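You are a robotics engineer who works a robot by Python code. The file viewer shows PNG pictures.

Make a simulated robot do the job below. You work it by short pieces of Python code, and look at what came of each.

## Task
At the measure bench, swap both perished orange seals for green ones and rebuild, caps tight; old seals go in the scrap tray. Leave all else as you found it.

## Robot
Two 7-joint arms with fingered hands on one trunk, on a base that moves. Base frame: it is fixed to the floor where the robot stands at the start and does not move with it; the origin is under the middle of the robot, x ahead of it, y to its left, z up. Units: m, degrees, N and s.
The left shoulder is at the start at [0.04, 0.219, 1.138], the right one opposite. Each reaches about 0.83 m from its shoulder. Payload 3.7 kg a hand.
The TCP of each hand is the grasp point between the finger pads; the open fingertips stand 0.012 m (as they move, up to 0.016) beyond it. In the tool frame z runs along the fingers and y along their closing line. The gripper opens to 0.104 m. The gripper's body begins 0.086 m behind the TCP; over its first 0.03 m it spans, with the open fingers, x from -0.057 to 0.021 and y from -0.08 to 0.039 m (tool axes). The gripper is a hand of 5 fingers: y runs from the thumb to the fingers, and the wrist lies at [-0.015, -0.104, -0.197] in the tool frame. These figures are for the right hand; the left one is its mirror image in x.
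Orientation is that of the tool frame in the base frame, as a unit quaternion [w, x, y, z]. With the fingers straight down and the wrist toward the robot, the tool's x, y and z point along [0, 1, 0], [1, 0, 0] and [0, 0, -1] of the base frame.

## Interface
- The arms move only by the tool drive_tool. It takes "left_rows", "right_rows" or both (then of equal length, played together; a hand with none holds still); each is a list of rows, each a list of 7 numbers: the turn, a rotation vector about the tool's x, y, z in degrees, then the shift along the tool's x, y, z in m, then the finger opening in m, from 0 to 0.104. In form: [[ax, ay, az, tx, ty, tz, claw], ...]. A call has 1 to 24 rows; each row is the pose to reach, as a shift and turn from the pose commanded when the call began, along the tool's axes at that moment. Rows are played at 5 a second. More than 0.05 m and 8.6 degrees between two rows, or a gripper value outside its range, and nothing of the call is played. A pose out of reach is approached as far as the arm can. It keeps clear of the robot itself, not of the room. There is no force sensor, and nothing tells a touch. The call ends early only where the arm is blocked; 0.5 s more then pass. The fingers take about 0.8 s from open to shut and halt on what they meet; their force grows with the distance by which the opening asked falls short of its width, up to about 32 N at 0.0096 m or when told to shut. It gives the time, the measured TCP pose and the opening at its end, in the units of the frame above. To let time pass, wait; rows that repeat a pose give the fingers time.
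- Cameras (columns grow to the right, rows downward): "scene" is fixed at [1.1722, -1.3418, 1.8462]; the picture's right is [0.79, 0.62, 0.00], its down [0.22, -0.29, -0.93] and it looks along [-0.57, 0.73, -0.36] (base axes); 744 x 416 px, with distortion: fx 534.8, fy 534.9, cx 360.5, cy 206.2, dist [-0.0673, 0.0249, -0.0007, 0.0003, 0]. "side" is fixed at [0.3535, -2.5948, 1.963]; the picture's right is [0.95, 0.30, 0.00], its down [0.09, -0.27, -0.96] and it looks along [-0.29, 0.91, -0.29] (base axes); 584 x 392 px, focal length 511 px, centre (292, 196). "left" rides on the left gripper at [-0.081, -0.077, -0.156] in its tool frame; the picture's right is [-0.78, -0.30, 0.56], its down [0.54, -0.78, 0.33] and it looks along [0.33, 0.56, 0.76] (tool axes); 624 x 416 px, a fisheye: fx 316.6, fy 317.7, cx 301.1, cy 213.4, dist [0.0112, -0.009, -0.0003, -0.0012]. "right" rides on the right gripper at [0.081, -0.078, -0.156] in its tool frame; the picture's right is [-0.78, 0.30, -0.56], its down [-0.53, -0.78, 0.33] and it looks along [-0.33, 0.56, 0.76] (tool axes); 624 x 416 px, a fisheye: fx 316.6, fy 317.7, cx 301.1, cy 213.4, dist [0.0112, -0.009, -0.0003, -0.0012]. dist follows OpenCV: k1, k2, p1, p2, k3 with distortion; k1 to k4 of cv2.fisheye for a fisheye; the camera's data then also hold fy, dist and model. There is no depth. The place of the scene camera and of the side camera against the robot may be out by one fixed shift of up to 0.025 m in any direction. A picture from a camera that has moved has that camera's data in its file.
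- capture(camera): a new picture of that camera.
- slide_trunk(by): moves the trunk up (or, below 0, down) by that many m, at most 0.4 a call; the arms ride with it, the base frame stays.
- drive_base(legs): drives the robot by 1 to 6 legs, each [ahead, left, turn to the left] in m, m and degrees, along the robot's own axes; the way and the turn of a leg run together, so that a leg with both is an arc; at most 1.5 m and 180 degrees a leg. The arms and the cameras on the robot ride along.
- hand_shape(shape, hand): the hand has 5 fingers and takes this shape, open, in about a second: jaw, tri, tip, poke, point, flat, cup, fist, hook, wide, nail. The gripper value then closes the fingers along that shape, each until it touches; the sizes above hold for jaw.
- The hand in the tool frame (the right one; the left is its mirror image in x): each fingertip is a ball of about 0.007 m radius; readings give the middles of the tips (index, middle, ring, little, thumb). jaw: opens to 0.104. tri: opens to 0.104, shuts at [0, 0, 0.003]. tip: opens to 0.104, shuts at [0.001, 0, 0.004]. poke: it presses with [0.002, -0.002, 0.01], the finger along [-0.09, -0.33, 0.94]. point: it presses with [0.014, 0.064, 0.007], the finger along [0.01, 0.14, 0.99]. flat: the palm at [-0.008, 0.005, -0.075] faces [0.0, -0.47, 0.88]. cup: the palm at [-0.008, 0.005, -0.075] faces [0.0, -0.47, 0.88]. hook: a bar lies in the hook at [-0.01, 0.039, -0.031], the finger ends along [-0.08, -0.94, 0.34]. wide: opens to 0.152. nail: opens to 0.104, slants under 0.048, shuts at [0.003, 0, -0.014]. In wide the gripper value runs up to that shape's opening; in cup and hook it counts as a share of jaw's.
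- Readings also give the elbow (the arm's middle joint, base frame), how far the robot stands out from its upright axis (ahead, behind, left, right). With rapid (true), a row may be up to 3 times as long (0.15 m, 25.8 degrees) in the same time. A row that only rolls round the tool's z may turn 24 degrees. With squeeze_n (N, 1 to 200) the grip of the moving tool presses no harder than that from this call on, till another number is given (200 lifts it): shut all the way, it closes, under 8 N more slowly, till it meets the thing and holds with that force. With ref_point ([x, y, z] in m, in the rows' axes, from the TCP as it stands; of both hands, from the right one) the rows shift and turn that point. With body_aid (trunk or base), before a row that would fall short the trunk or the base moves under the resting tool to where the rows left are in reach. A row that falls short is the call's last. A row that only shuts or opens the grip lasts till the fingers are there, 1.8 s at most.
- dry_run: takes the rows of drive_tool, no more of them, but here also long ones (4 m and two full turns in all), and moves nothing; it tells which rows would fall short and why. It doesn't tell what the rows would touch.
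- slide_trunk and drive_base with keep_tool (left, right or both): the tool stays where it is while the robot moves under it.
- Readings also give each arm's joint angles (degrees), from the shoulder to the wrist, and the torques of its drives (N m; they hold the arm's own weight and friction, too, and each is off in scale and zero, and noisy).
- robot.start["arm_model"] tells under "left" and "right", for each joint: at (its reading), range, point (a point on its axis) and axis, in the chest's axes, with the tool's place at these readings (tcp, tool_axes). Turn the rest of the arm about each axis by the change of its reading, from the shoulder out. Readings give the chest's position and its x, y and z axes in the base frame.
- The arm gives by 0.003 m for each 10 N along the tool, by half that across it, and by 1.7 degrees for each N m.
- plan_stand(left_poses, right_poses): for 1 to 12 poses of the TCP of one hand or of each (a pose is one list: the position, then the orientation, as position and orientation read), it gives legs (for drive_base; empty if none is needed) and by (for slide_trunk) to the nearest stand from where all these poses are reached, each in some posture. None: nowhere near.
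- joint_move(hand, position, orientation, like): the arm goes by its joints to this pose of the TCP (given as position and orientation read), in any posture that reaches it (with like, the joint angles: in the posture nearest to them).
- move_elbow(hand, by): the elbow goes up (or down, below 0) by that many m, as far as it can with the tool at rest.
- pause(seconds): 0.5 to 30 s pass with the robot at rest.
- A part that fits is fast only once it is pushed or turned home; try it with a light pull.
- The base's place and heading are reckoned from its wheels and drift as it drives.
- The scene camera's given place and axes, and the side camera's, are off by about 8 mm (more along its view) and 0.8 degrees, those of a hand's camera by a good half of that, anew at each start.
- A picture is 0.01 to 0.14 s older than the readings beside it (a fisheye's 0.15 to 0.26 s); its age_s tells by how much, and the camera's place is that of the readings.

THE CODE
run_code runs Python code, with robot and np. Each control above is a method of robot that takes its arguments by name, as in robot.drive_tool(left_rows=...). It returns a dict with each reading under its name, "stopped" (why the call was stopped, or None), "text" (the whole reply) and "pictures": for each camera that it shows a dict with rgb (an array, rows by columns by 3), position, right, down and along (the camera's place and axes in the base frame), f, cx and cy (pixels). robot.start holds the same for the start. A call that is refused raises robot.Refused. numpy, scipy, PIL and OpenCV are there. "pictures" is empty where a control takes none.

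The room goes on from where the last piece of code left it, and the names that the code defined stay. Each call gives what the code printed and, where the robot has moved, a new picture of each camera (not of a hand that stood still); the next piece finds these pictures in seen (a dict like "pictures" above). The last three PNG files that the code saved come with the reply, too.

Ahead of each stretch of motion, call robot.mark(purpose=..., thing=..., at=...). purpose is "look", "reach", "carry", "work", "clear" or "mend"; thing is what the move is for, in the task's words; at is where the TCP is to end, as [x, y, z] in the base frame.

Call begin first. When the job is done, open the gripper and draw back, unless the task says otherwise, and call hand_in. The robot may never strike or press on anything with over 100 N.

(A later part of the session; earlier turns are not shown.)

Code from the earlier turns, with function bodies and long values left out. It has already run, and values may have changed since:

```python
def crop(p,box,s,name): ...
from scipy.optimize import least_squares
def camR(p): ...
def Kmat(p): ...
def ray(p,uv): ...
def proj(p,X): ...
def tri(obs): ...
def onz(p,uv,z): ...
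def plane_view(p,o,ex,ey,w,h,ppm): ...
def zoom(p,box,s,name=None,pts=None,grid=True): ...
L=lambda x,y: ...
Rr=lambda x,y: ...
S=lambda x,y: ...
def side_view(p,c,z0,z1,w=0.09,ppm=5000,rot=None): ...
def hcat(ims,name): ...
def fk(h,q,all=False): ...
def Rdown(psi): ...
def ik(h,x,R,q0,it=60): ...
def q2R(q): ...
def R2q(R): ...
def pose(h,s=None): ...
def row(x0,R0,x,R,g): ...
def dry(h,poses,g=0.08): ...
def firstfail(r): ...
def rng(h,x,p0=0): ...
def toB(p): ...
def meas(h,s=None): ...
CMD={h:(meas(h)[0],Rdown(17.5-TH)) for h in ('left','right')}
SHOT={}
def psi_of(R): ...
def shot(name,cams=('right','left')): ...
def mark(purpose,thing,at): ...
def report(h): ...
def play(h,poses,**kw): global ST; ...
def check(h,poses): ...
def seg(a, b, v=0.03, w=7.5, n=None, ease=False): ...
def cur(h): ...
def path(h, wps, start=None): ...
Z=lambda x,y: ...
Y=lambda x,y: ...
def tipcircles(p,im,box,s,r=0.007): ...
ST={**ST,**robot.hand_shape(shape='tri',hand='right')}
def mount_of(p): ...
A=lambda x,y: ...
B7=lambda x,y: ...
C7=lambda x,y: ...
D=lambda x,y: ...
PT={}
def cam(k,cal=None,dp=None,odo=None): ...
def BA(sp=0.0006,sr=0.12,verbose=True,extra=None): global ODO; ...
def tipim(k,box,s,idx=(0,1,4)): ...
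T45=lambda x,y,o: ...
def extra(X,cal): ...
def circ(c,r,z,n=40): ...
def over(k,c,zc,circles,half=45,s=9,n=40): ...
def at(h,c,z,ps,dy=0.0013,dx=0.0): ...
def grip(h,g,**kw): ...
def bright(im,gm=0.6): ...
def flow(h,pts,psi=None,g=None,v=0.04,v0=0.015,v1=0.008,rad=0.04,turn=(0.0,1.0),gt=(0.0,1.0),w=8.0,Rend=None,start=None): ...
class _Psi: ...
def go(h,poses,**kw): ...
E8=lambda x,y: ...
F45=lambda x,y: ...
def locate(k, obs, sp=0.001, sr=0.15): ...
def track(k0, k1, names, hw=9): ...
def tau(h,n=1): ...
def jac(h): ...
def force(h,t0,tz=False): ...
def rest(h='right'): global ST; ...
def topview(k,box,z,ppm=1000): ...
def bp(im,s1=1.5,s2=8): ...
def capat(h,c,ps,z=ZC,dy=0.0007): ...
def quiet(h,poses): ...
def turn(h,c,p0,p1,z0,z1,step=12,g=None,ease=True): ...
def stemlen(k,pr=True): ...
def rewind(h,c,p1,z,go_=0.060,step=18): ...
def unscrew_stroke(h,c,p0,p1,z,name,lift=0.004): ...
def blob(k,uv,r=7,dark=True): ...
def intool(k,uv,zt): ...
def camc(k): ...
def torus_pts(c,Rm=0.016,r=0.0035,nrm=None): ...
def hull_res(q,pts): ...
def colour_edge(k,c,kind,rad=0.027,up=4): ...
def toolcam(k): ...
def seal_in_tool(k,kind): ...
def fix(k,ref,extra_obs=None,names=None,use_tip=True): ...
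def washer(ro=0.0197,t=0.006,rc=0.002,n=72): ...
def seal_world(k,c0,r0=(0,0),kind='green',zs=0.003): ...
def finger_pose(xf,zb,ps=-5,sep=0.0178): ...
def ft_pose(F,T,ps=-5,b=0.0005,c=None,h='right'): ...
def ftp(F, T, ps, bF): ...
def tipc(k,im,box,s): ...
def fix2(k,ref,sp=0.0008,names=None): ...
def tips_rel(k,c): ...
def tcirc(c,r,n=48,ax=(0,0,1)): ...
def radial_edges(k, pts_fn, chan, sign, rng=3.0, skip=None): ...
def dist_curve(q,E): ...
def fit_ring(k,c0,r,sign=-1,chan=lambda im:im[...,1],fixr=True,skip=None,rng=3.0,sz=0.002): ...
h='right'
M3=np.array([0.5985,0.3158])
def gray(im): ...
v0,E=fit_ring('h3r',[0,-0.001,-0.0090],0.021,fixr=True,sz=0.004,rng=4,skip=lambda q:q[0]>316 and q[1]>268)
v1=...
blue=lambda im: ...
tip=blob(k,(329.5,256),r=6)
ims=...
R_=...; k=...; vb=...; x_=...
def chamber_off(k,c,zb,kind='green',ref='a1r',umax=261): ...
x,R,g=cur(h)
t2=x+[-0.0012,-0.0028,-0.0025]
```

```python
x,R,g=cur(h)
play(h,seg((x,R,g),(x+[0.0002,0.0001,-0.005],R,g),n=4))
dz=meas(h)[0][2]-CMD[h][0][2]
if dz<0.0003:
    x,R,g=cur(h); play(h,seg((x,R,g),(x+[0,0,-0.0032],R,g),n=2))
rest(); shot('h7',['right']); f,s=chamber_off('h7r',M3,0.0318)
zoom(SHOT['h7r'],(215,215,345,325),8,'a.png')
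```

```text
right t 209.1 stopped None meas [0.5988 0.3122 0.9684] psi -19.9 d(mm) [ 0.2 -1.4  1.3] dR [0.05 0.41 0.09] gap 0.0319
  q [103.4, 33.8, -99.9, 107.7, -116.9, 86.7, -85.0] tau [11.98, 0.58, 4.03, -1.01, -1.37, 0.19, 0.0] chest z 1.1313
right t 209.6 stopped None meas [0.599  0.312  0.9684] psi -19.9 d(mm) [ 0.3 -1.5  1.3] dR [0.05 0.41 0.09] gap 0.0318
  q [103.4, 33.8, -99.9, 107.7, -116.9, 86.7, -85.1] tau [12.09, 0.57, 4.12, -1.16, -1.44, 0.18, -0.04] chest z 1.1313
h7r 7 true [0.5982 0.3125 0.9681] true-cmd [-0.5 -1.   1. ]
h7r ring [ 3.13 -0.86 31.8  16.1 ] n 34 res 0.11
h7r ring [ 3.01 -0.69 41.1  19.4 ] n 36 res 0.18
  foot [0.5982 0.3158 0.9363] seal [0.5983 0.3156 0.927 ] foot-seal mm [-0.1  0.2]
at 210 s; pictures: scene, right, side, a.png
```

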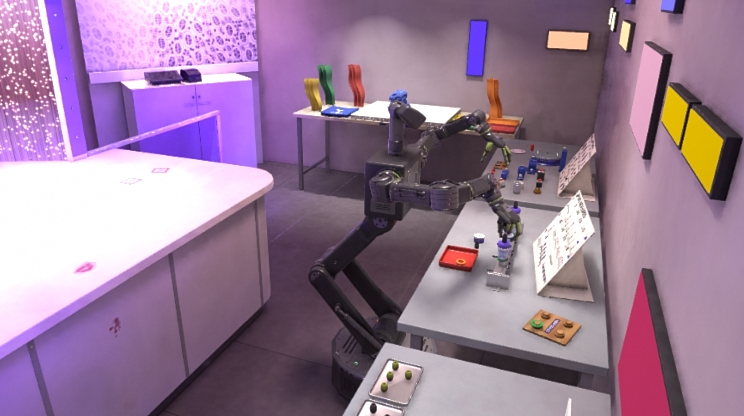

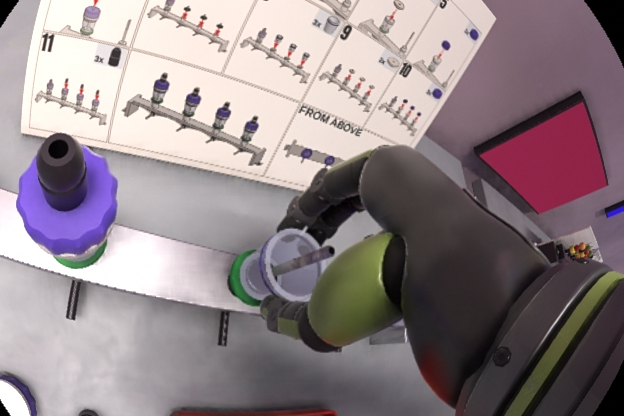

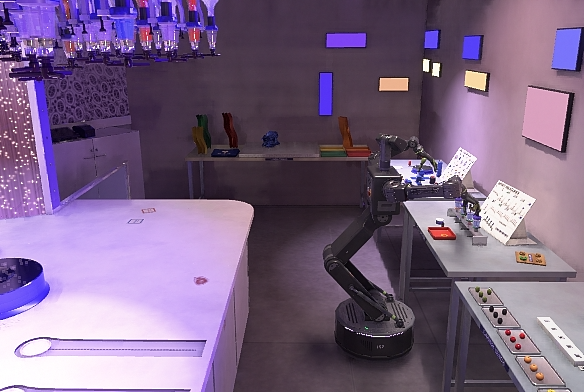

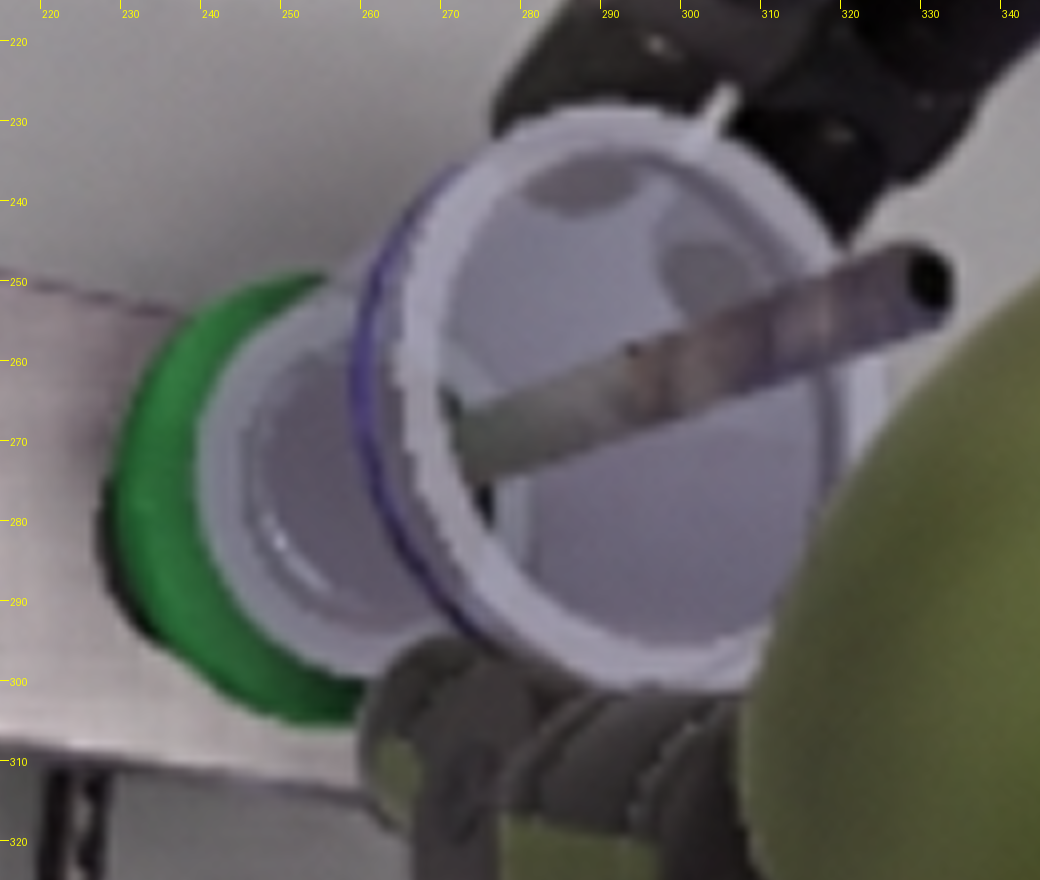

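```python
mark('work','clear chamber',cur(h)[0]+[0,0,-0.003])
x,R,g=cur(h)
t=x+R[:,0]*0.0015
play(h,seg((x,R,g),(t,Rdown(-14),g),n=4))
rest(); shot('h8',['right']); f,s=chamber_off('h8r',M3,0.0318)
zoom(SHOT['h8r'],(215,215,345,325),8,'a.png')
```

```text
right t 210.7 stopped None meas [0.6002 0.313  0.9679] psi -14.2 d(mm) [ 1.1 -2.   0.8] dR [-0.07  0.36 -0.15] gap 0.0318
  q [103.3, 35.4, -99.7, 108.4, -117.3, 83.2, -90.4] tau [12.51, 0.19, 4.43, -0.6, -1.24, 0.05, 0.01] chest z 1.1313
right t 211.2 stopped None meas [0.6002 0.3131 0.968 ] psi -14.2 d(mm) [ 1.  -1.8  0.9] dR [-0.07  0.36 -0.15] gap 0.0318
  q [103.3, 35.4, -99.7, 108.5, -117.3, 83.2, -90.4] tau [12.24, 0.05, 4.21, -0.82, -1.25, 0.11, 0.06] chest z 1.1313
h8r 6 true [0.5993 0.3135 0.9681] true-cmd [ 0.1 -1.5  1. ]
h8r ring [ 2.67 -0.85 31.8  16.1 ] n 35 res 0.18
h8r ring [ 1.96 -1.11 41.15 19.4 ] n 36 res 0.21
  foot [0.5989 0.3163 0.9363] seal [0.5985 0.3156 0.927 ] foot-seal mm [0.5 0.6]
at 211 s; pictures: scene, right, side, a.png
```

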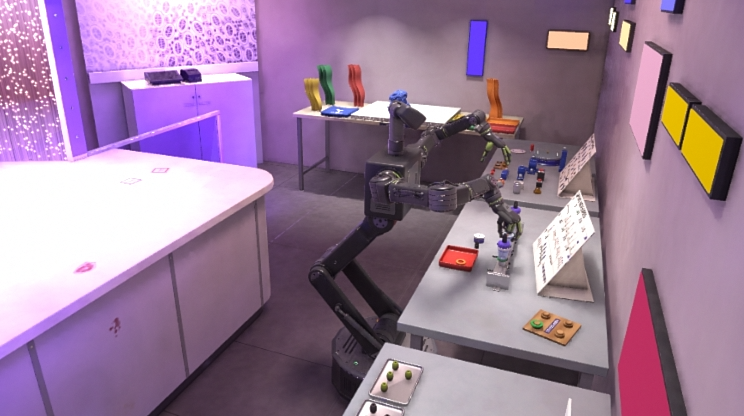

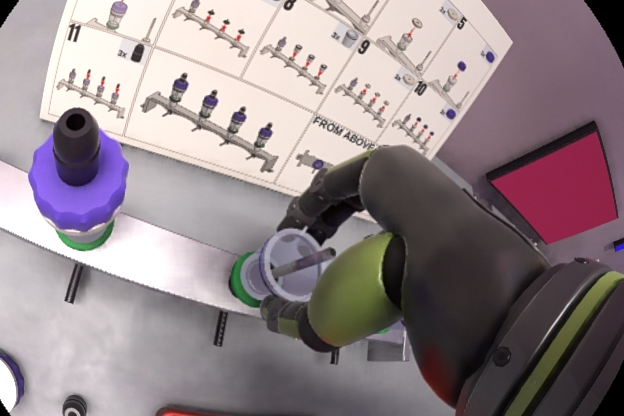

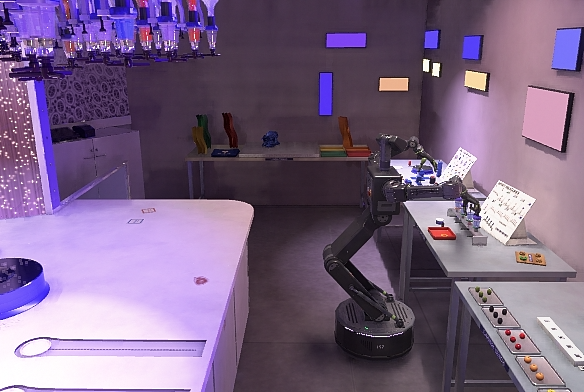

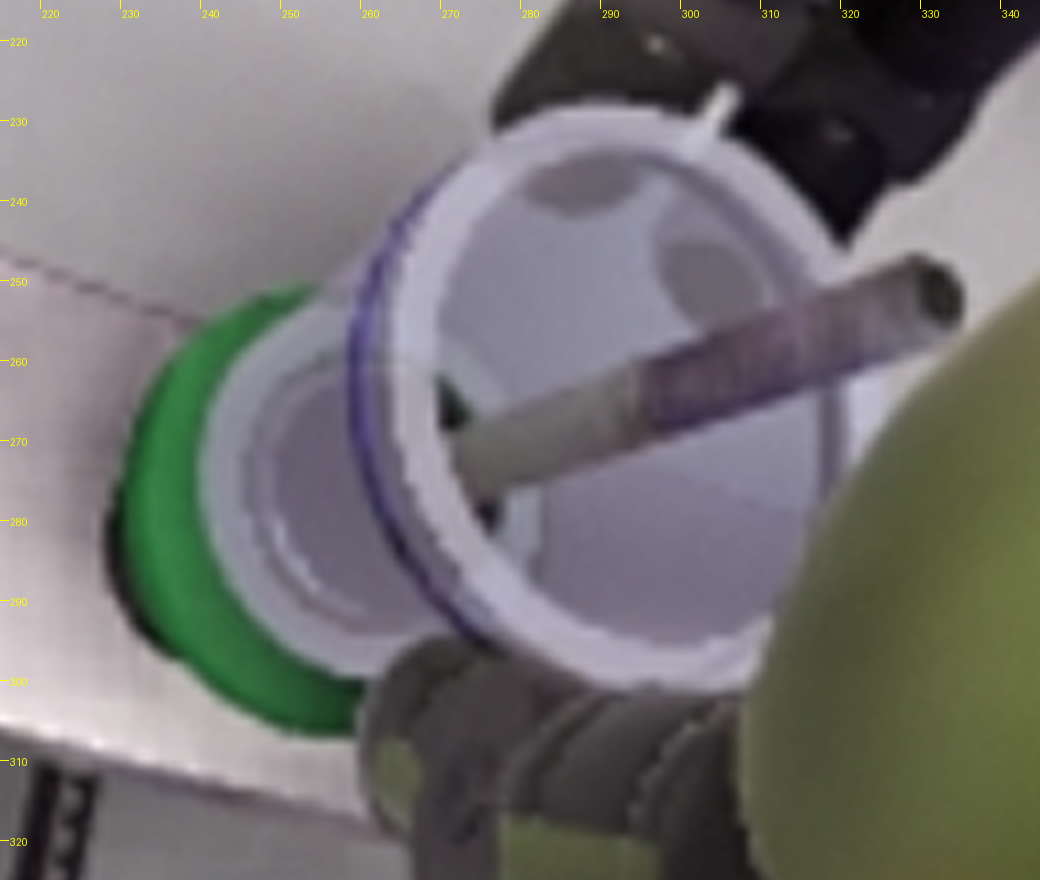

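```python
x,R,g=cur(h)
t=x+[-0.0006,-0.0003,-0.002]
play(h,seg((x,R,g),(t,Rdown(-20),g),n=4))
rest(); shot('h9',['right']); f,s=chamber_off('h9r',M3,0.0318)
zoom(SHOT['h9r'],(215,215,345,325),8,'a.png')
```

```text
right t 212.2 stopped None meas [0.5993 0.3128 0.968 ] psi -20.1 d(mm) [ 0.7 -1.9  2.9] dR [ 0.15 -0.05 -0.07] gap 0.0318
  q [103.1, 33.6, -99.9, 107.9, -117.4, 86.8, -84.4] tau [11.9, 0.11, 4.26, -0.83, -1.23, 0.21, 0.06] chest z 1.1313
right t 212.7 stopped None meas [0.5993 0.3125 0.9679] psi -20.1 d(mm) [ 0.8 -2.2  2.8] dR [ 0.15 -0.05 -0.07] gap 0.0319
  q [103.1, 33.6, -99.9, 107.8, -117.4, 86.8, -84.5] tau [12.18, 0.06, 4.29, -0.85, -1.19, 0.12, 0.0] chest z 1.1313
h9r 7 true [0.5982 0.3135 0.9667] true-cmd [-0.4 -1.1  1.6]
h9r ring [ 2.33 -0.78 31.8  16.1 ] n 32 res 0.19
h9r ring [ 1.83 -0.47 39.69 19.4 ] n 34 res 0.18
  foot [0.5982 0.3161 0.9349] seal [0.5983 0.3155 0.927 ] foot-seal mm [-0.1  0.6]
at 213 s; pictures: scene, right, side, a.png
```

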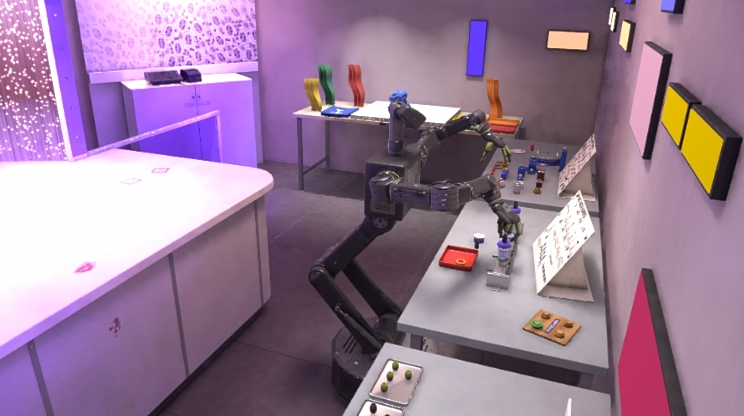

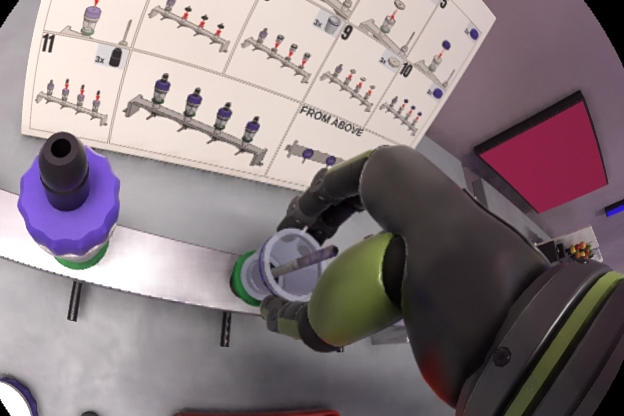

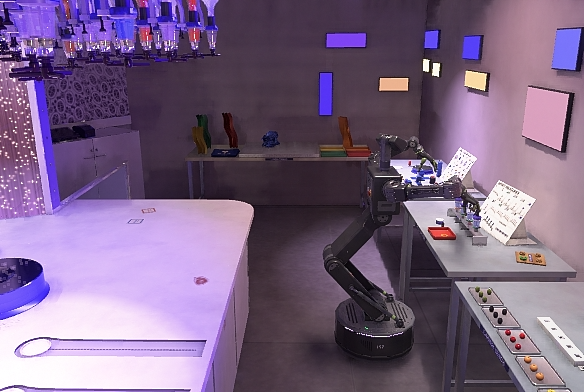

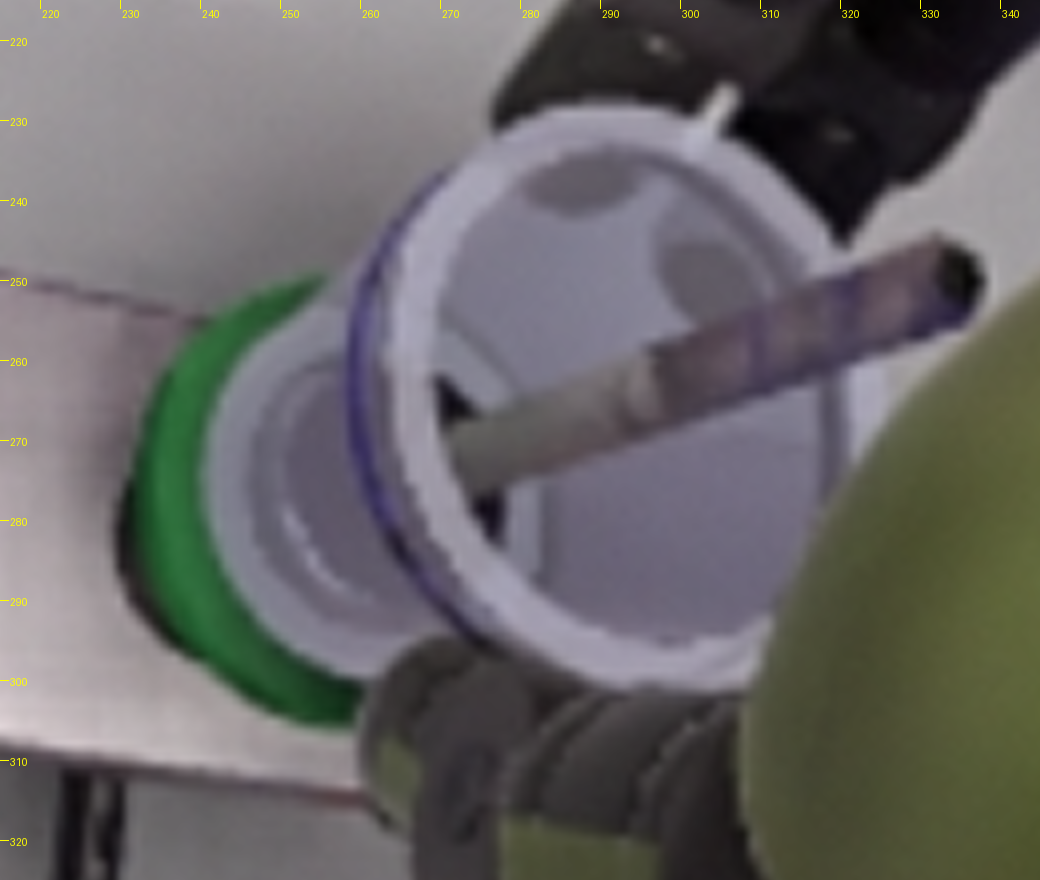

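```python
x,R,g=cur(h)
t=x+[-0.0002,-0.0002,-0.004]
play(h,seg((x,R,g),(t,R,g),n=3))
rest(); shot('h10',['right']); f,s=chamber_off('h10r',M3,0.0318)
hcat([zoom(SHOT['h10r'],(220,220,350,320),6),zoom(SHOT['e2r'],(220,220,350,320),6)],'a.png')
```

```text
right t 213.4 stopped None meas [0.5997 0.3132 0.9631] psi -20.1 d(mm) [ 1.4 -1.3  2. ] dR [ 0.2  -0.16 -0.07] gap 0.0325
  q [102.8, 33.7, -100.0, 108.0, -117.9, 86.6, -84.2] tau [10.54, 0.61, 3.31, -0.48, -0.83, 0.18, 0.02] chest z 1.1314
right t 213.9 stopped None meas [0.5997 0.3132 0.963 ] psi -20.1 d(mm) [ 1.4 -1.3  1.9] dR [ 0.2  -0.16 -0.07] gap 0.0325
  q [102.8, 33.7, -100.1, 108.0, -117.9, 86.6, -84.2] tau [10.78, 0.51, 3.41, -0.74, -0.67, 0.26, -0.03] chest z 1.131
h10r 7 true [0.5982 0.3139 0.9631] true-cmd [-0.1 -0.5  2. ]
h10r ring [ 2.26  0.06 31.8  16.1 ] n 31 res 0.09
h10r ring [ 1.84 -0.37 36.1  19.4 ] n 33 res 0.12
  foot [0.5992 0.3161 0.9313] seal [0.5986 0.3159 0.927 ] foot-seal mm [0.5 0.2]
at 214 s; pictures: scene, side, a.png
```

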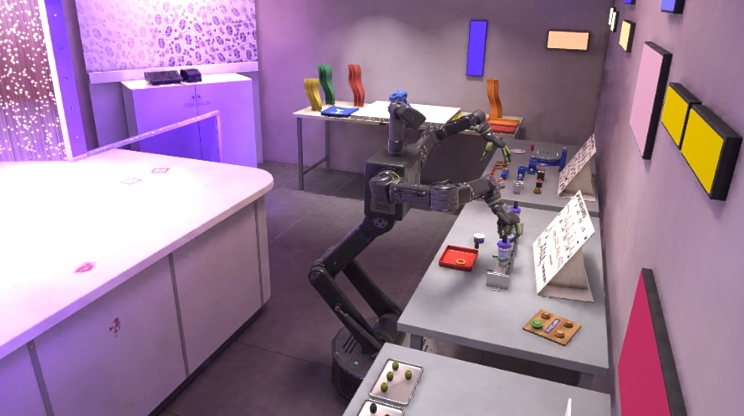

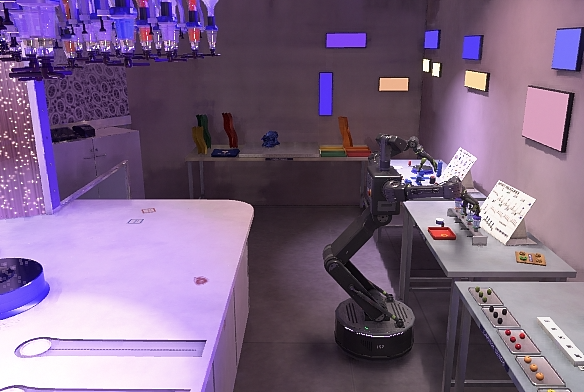

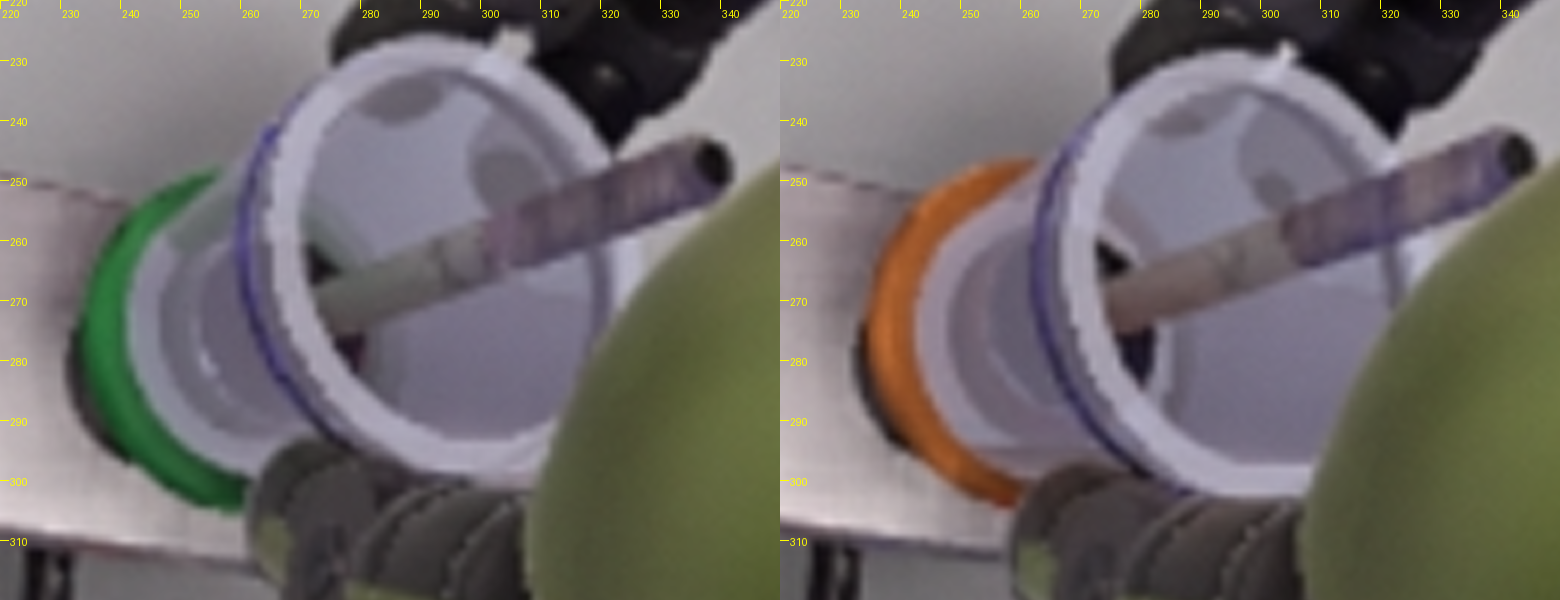

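```python
x,R,g=cur(h)
mark('clear','clear chamber',x+[0,0,0.07])
grip(h,0.058)
shot('h11',['right'])
hcat([zoom(SHOT['h11r'],(220,220,350,320),6),zoom(SHOT['e1r'],(220,220,350,320),6)],'a.png')
ks=['c5r','c6r','c7r','d1r','d2r','d3r','d4r','d5r','d6r','d7r']
for k in ks: print(k,SHOT[k]['cmd'][0],round(psi_of(SHOT[k]['cmd'][1])),SHOT[k]['tips'][[0,1,4]].tolist())
hcat([zoom(SHOT[k],(230,210,350,330),3) for k in ks[:5]],'b.png')
hcat([zoom(SHOT[k],(230,210,350,330),3) for k in ks[5:]],'c.png')
```

```text
right t 215.4 stopped None meas [0.5978 0.3131 0.962 ] psi -20.1 d(mm) [-0.5 -1.3  0.9] dR [ 0.15 -0.05 -0.07] gap 0.0571
  q [102.7, 33.8, -100.2, 108.0, -118.0, 86.5, -84.2] tau [12.1, 0.48, 4.26, -0.67, -1.18, 0.15, 0.04] chest z 1.131
  tips [[0.0086, 0.0369, 0.0043], [-0.008, 0.0358, 0.0042], [0.0004, -0.037, 0.0028]]
c5r [0.5991 0.3152 0.9965] 45 [[0.0084, 0.0245, 0.0046], [-0.0087, 0.0249, 0.004], [0.0012, -0.0273, 0.0028]]
c6r [0.5991 0.3152 0.997 ] 45 [[0.009, 0.0244, 0.0037], [-0.009, 0.0261, 0.0044], [-0.0004, -0.0265, 0.0031]]
c7r [0.5991 0.3152 0.9975] 45 [[0.0086, 0.0248, 0.004], [-0.0082, 0.025, 0.0036], [0.001, -0.0273, 0.0027]]
d1r [0.475  0.49   0.8589] -20 [[0.0086, 0.0243, 0.004], [-0.0082, 0.025, 0.0036], [0.0002, -0.0282, 0.0031]]
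d2r [0.475  0.49   0.8709] -20 [[0.0093, 0.0378, 0.0039], [-0.0094, 0.0381, 0.0031], [-0.0003, -0.0388, 0.0027]]
d3r [0.5989 0.316  0.9781] -20 [[0.0093, 0.0378, 0.0039], [-0.0094, 0.0381, 0.0031], [-0.0003, -0.0388, 0.0027]]
d4r [0.5989 0.316  0.9781] -20 [[0.0099, 0.025, 0.0041], [-0.0093, 0.0254, 0.0024], [0.0002, -0.028, 0.0031]]
d5r [0.5989 0.316  1.0241] -20 [[0.0099, 0.025, 0.0041], [-0.0086, 0.0251, 0.0045], [0.0002, -0.028, 0.0031]]
d6r [0.4747 0.4891 0.8726] -20 [[0.0099, 0.025, 0.0041], [-0.0086, 0.0251, 0.0045], [0.0002, -0.028, 0.0031]]
d7r [0.4747 0.4891 0.8846] -20 [[0.0086, 0.0374, 0.004], [-0.0081, 0.0368, 0.0036], [0.0002, -0.0382, 0.003]]
at 215 s; pictures: scene, right, side, a.png, b.png, c.png
```

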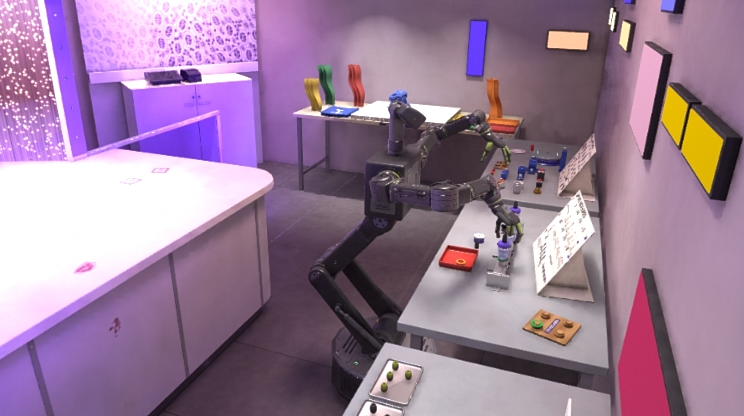

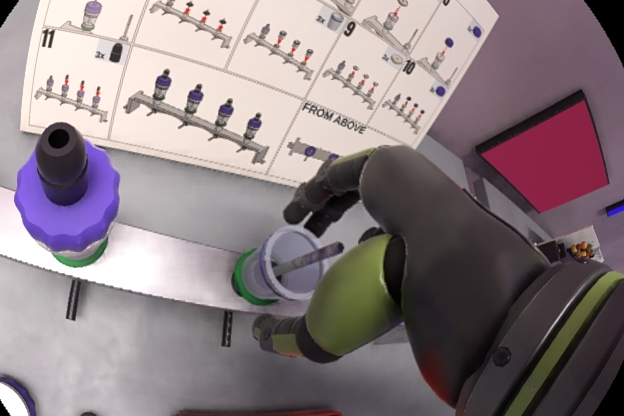

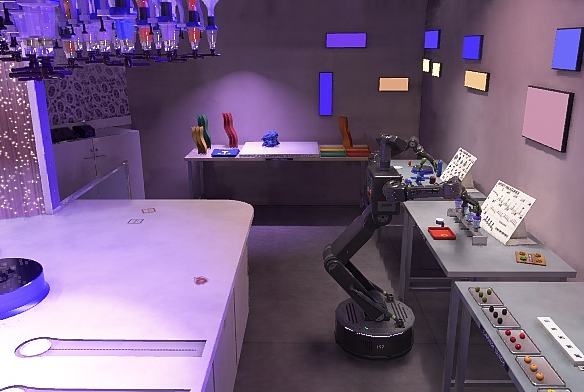

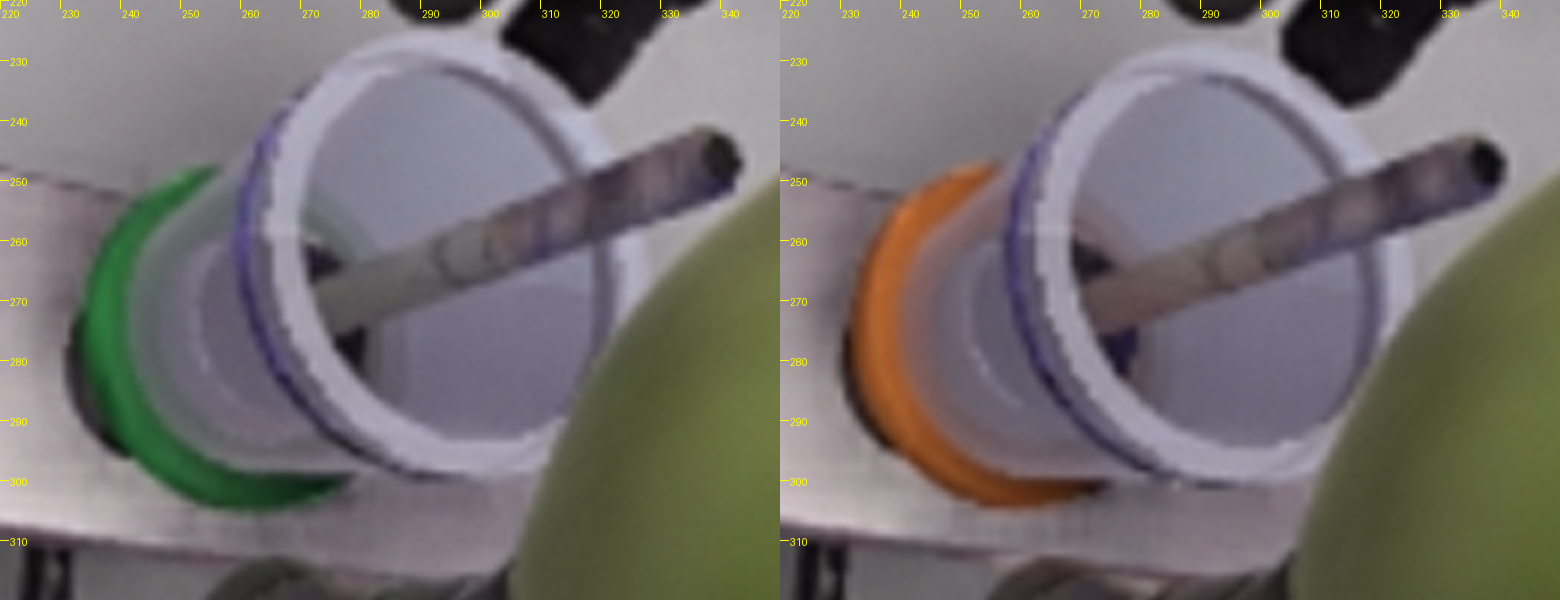

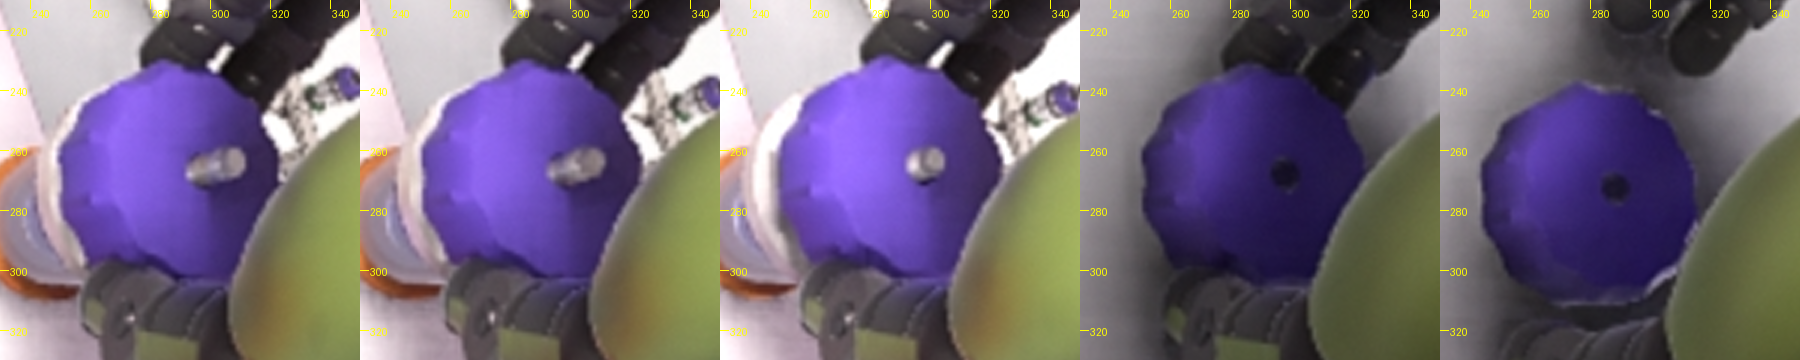

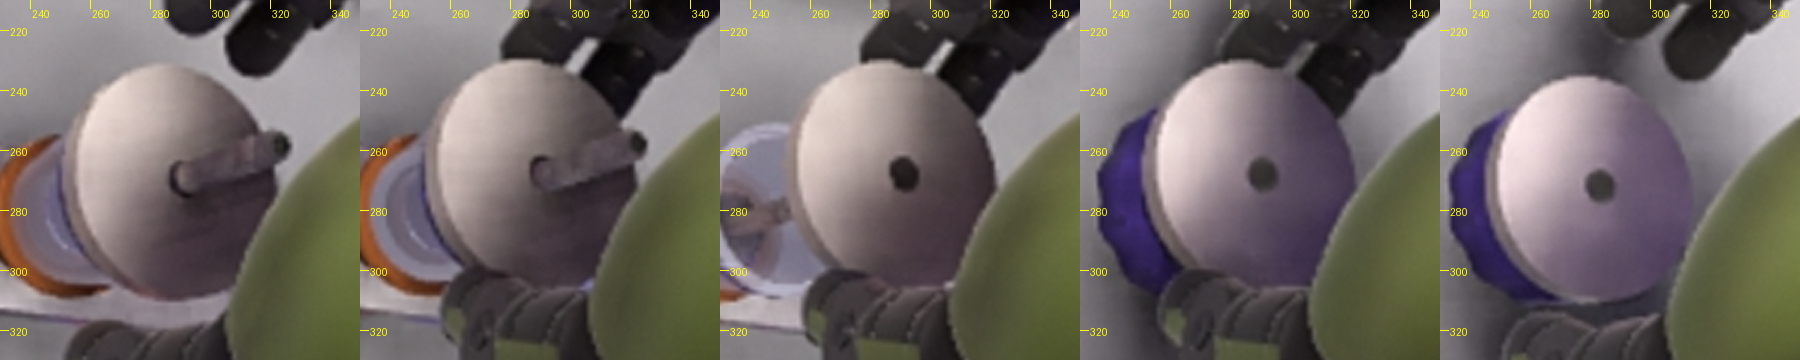

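```python
x,R,g=cur(h)
tgt=np.array([0.4747,0.4895,0.8760])
mark('reach','cream disc',tgt)
p=flow(h,[[x[0],x[1],1.045],[0.505,0.42,1.02],[tgt[0],tgt[1],0.95],tgt],psi=-20,g=0.062,v=0.045,v0=0.01,v1=0.004,rad=0.03,gt=(0.3,0.5))
for q in p: q_=q
p=[(q[0],q[1],0.058 if i<len(p)//2 else 0.062) for i,q in enumerate(p)]
print([q[0].round(3).tolist() for q in p])
if go(h,p):
    rest(); shot('i1',['right'])
red=lambda im:im[...,0]
v,E=fit_ring('i1r',[0.001,-0.001,0.002],0.0228,sign=-1,chan=lambda im:im[...,0],fixr=True,sz=0.01,rng=4,skip=lambda q:(q[0]>308 and q[1]>262))
v6,E=fit_ring('d6r',[0.001,-0.001,0.001],0.0228,sign=-1,chan=lambda im:im[...,0],fixr=True,sz=0.01,rng=4,skip=lambda q:(q[0]>308 and q[1]>262) or q[1]>297)
hcat([zoom(toolcam('i1r'),(225,210,345,330),6,pts=tcirc(v[:3],0.0228)),zoom(toolcam('d6r'),(225,210,345,330),6,pts=tcirc(v6[:3],0.0228))],'a.png')
print({k:PT[k] for k in PT if 'tip' in k or 'stem' in k})
```

```text
[[0.598, 0.314, 0.974], [0.598, 0.314, 0.994], [0.598, 0.315, 1.021], [0.583, 0.332, 1.04], [0.556, 0.362, 1.034], [0.528, 0.394, 1.026], [0.505, 0.424, 1.014], [0.492, 0.449, 0.991], [0.483, 0.47, 0.969], [0.477, 0.485, 0.947], [0.475, 0.489, 0.925], [0.475, 0.49, 0.906], [0.475, 0.49, 0.891], [0.475, 0.49, 0.882], [0.475, 0.49, 0.876]]
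right t 218.9 stopped None meas [0.4751 0.4885 0.8773] psi -20.1 d(mm) [ 0.4 -1.   1.3] dR [-0.1   0.21 -0.07] gap 0.0602
  q [97.3, 0.4, -107.0, 109.3, -117.3, 95.4, -49.3] tau [11.15, 1.92, 3.64, -0.32, -1.04, 0.46, 0.01] chest z 1.1323
right t 219.4 stopped None meas [0.4754 0.4881 0.8771] psi -20.1 d(mm) [ 0.7 -1.4  1.1] dR [-0.1   0.21 -0.07] gap 0.0602
  q [97.3, 0.5, -107.0, 109.3, -117.3, 95.3, -49.3] tau [11.13, 1.8, 3.73, -0.27, -0.92, 0.56, 0.04] chest z 1.1323
i1r ring [-0.52 -3.35 -1.01 22.8 ] n 40 res 0.19
d6r ring [ 0.79 -0.54 -0.94 22.8 ] n 38 res 0.19
{'tip1': array([0.6053, 0.5568, 1.0281]), 'tip2': array([0.602 , 0.4364, 1.0278]), 'tip3': array([0.5989, 0.3159, 1.0276]), 'tip4': array([0.5958, 0.1956, 1.0275]), 'stem3': array([0.5986, 0.316 , 1.0093])}
at 219 s; pictures: scene, right, side, a.png
```

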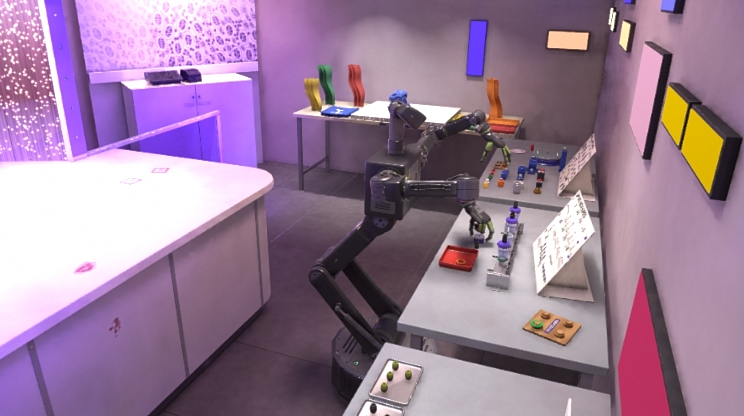

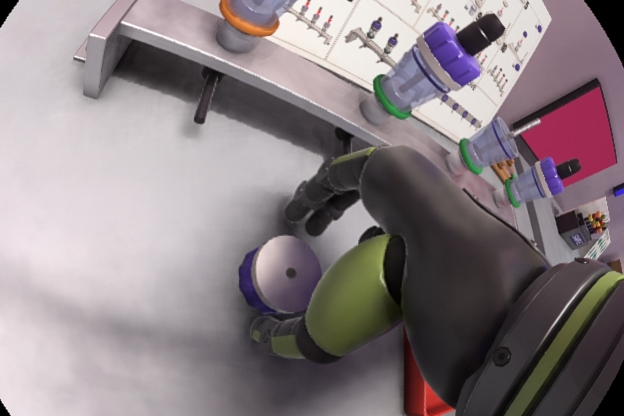

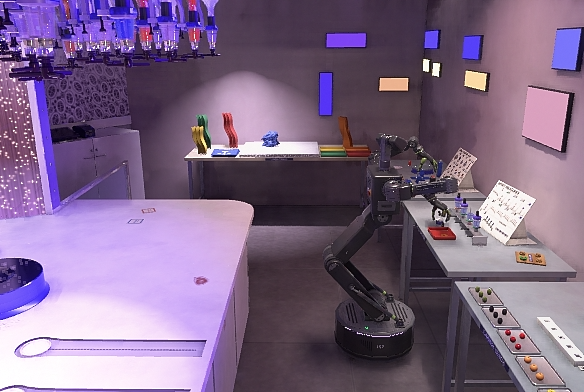

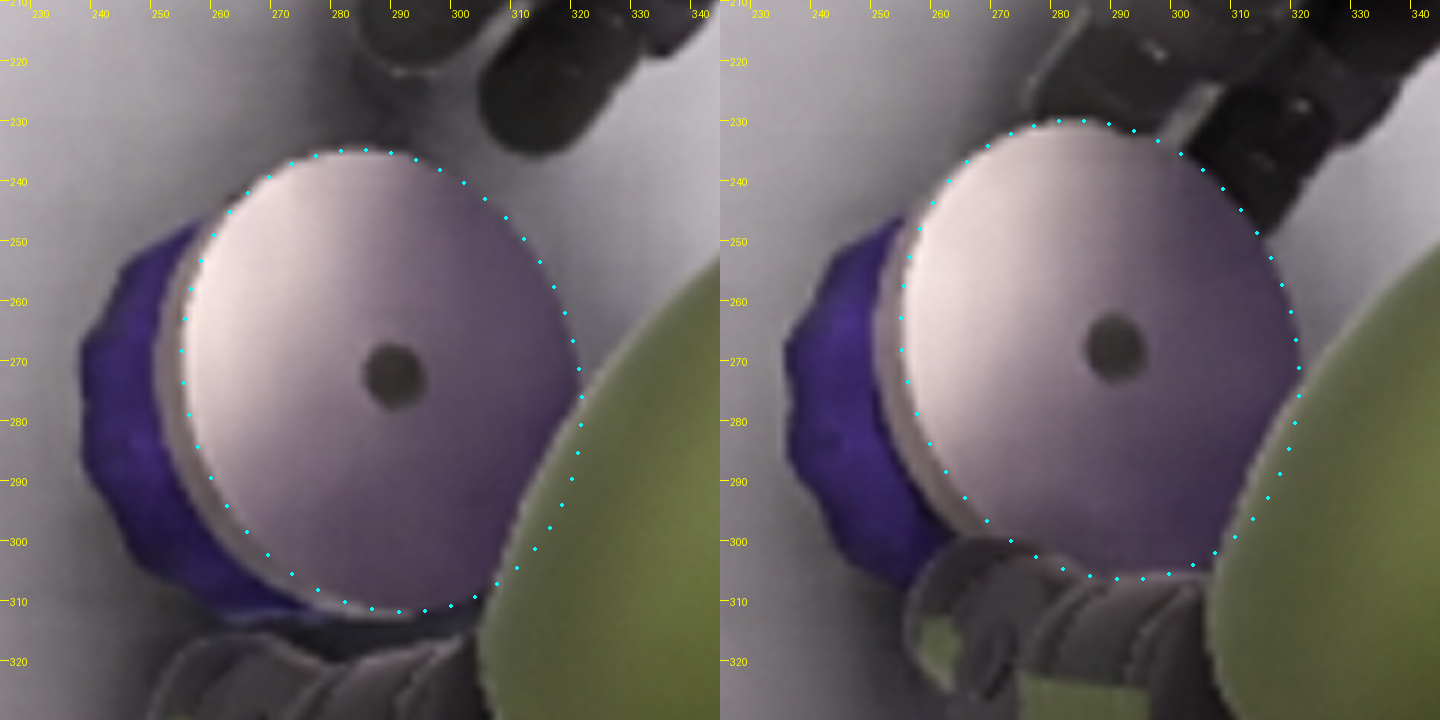

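```python
x,R,g=cur(h)
t=x+R[:,1]*(-0.0025)+R[:,0]*(-0.0005)+[0,0,0.0015]
play(h,[(t,R,0.054),(t,R,0.0)],squeeze_n=8)
print(ST['right_fingertips'])
shot('i2',['right'])
x,R,g=cur(h)
mark('carry','cream disc',np.r_[M3,0.979])
play(h,flow(h,[x+[0,0,0.018]],v0=0.004,v1=0.006))
shot('i3',['right'])
hcat([zoom(SHOT[k],(215,210,345,330),6) for k in ['i2r','i3r']],'a.png')
```

```text
right t 220.8 stopped None meas [0.4725 0.4901 0.8782] psi -20.1 d(mm) [0.4 0.2 0.7] dR [-0.1   0.21 -0.07] gap 0.0385
  q [97.4, 0.3, -106.8, 109.6, -117.0, 95.7, -49.0] tau [11.11, 1.29, 3.66, -0.37, -0.85, 0.52, 0.03] chest z 1.1323
[[0.0094, 0.0243, 0.0042], [-0.0089, 0.0264, 0.0041], [-0.0251, -0.0073, -0.0562], [-0.0359, -0.0079, -0.0622], [0.0006, -0.0299, 0.0029]]
right t 221.9 stopped None meas [0.4731 0.489  0.8968] psi -20.1 d(mm) [ 0.9 -0.9  1.3] dR [-0.1   0.21 -0.07] gap 0.038
  q [99.2, 0.9, -104.8, 110.6, -115.0, 96.8, -49.7] tau [11.19, 1.61, 3.82, -0.68, -0.89, 0.55, -0.01] chest z 1.1323
at 222 s; pictures: scene, right, side, a.png
```

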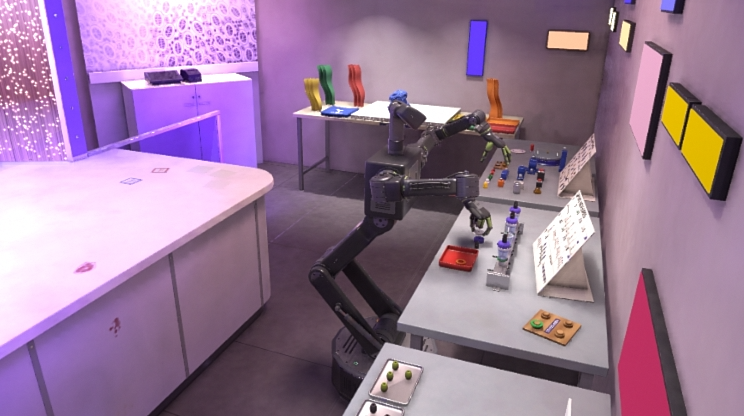

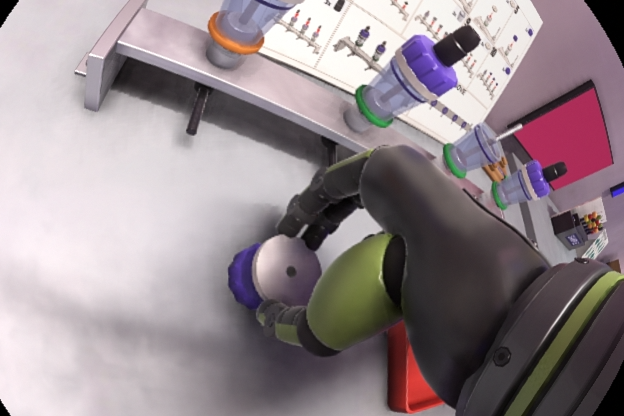

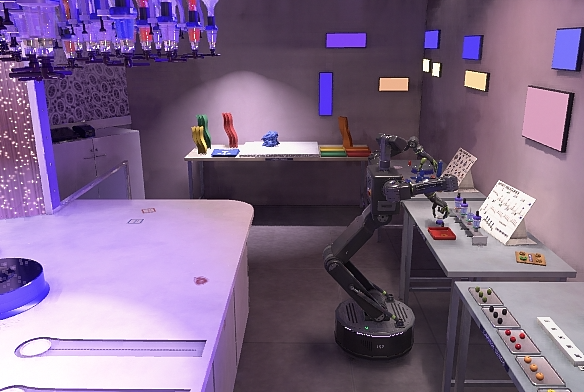

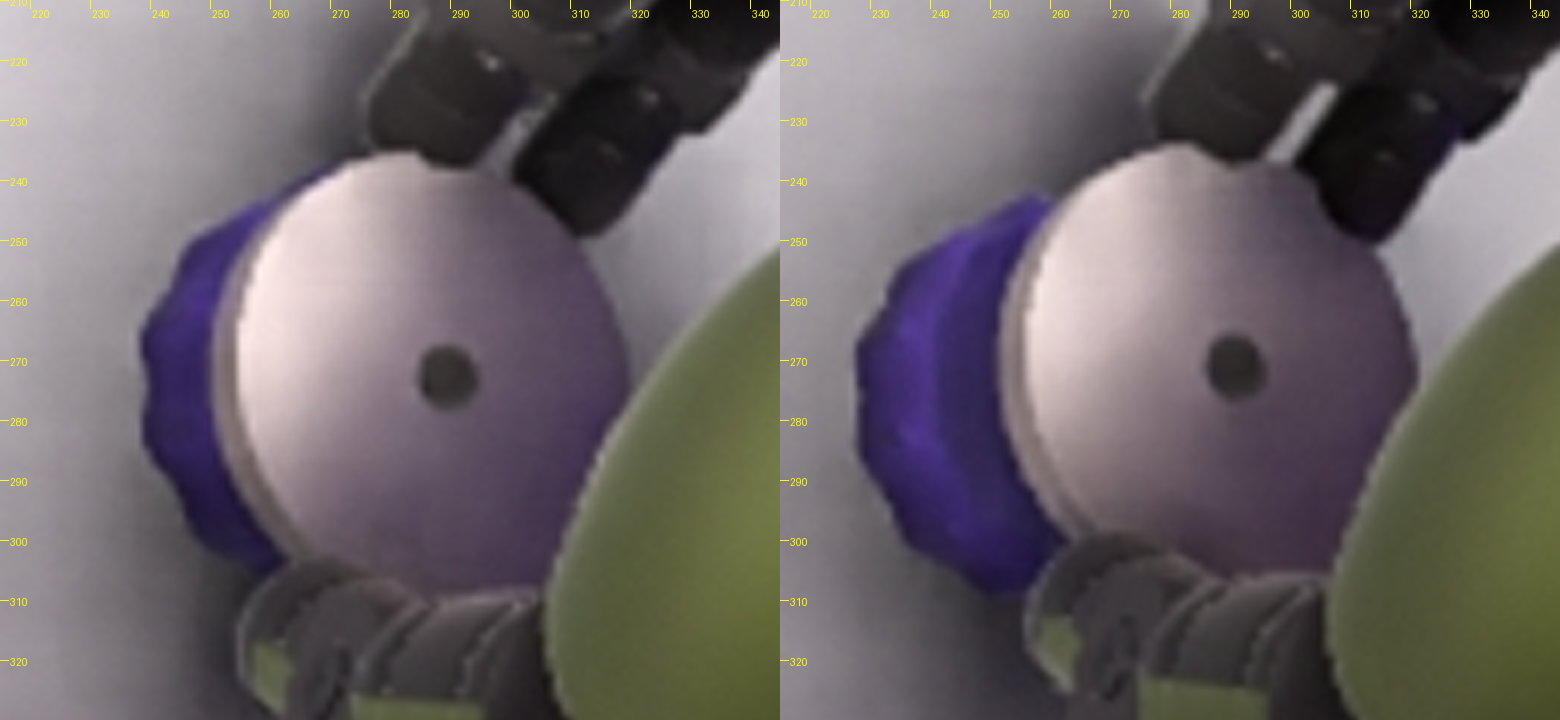

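```python
def fit_disc(k,c0,r=0.0228,skip=None,sz=0.01,st=0.2,chan=lambda im:im[...,0],hole=None):
    p=toolcam(k); v=np.r_[c0,0,0]
    for it in range(3):
        E=radial_edges(k,tcirc(v[:3],r,90,(v[3],v[4],1)),chan,-1,rng=4 if it==0 else 2,skip=skip)
        def f(v):
            o=[dist_curve(proj(p,tcirc(v[:3],r,120,(v[3],v[4],1))),E)/0.3,[(v[2]-c0[2])/sz,v[3]/st,v[4]/st]]
            if hole is not None: o.append((proj(p,v[:3])-hole)/0.15)
            return np.concatenate(o)
        s=least_squares(f,v,loss='soft_l1',x_scale=[0.001]*3+[0.02]*2); v=s.x
    print(k,'disc',(v[:3]*1000).round(2),'axis deg',np.degrees(v[3:]).round(1),'n',len(E),'res %.2f'%(np.median(abs(s.fun[:len(E)]))*0.3)); return v,E
def holepx(k,uv):
    return blob(k,uv,r=8)
shot('i4',['right'])
ims=[]
for k,sk,uv in [('i1r',lambda q:(q[0]>308 and q[1]>270),(290.5,272.5)),('d5r',lambda q:(q[0]>308 and q[1]>270) or q[1]>297,(291,268)),('i4r',lambda q:(q[0]>308 and q[1]>270) or q[1]>297 or (q[1]<252 and 283<q[0]<315),(291,271))]:
    hp=holepx(k,uv); print(hp)
    v,E=fit_disc(k,[0,-0.002,0.0],skip=sk)
    print('   centre px',proj(toolcam(k),v[:3]))
    ims.append(zoom(toolcam(k),(240,220,335,320),6,pts=np.r_[tcirc(v[:3],0.0228,48,(v[3],v[4],1)),tcirc(v[:3],0.00365,12,(v[3],v[4],1))]))
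hcat(ims,'a.png')
```

```text
[291.1062 272.9498]
i1r disc [ 0.05 -3.92 -1.55] axis deg [ 3.1 -0.4] n 54 res 0.21
   centre px [290.1813 273.0079]
[291.7603 268.4227]
d5r disc [ 0.83 -0.89 -1.69] axis deg [ 0.1 -0.1] n 48 res 0.19
   centre px [290.8768 267.8187]
[291.2543 271.7314]
i4r disc [-0.25 -2.34  0.28] axis deg [ 2.7 -2.4] n 33 res 0.26
   centre px [289.7826 271.4676]
at 222 s; pictures: a.png
```

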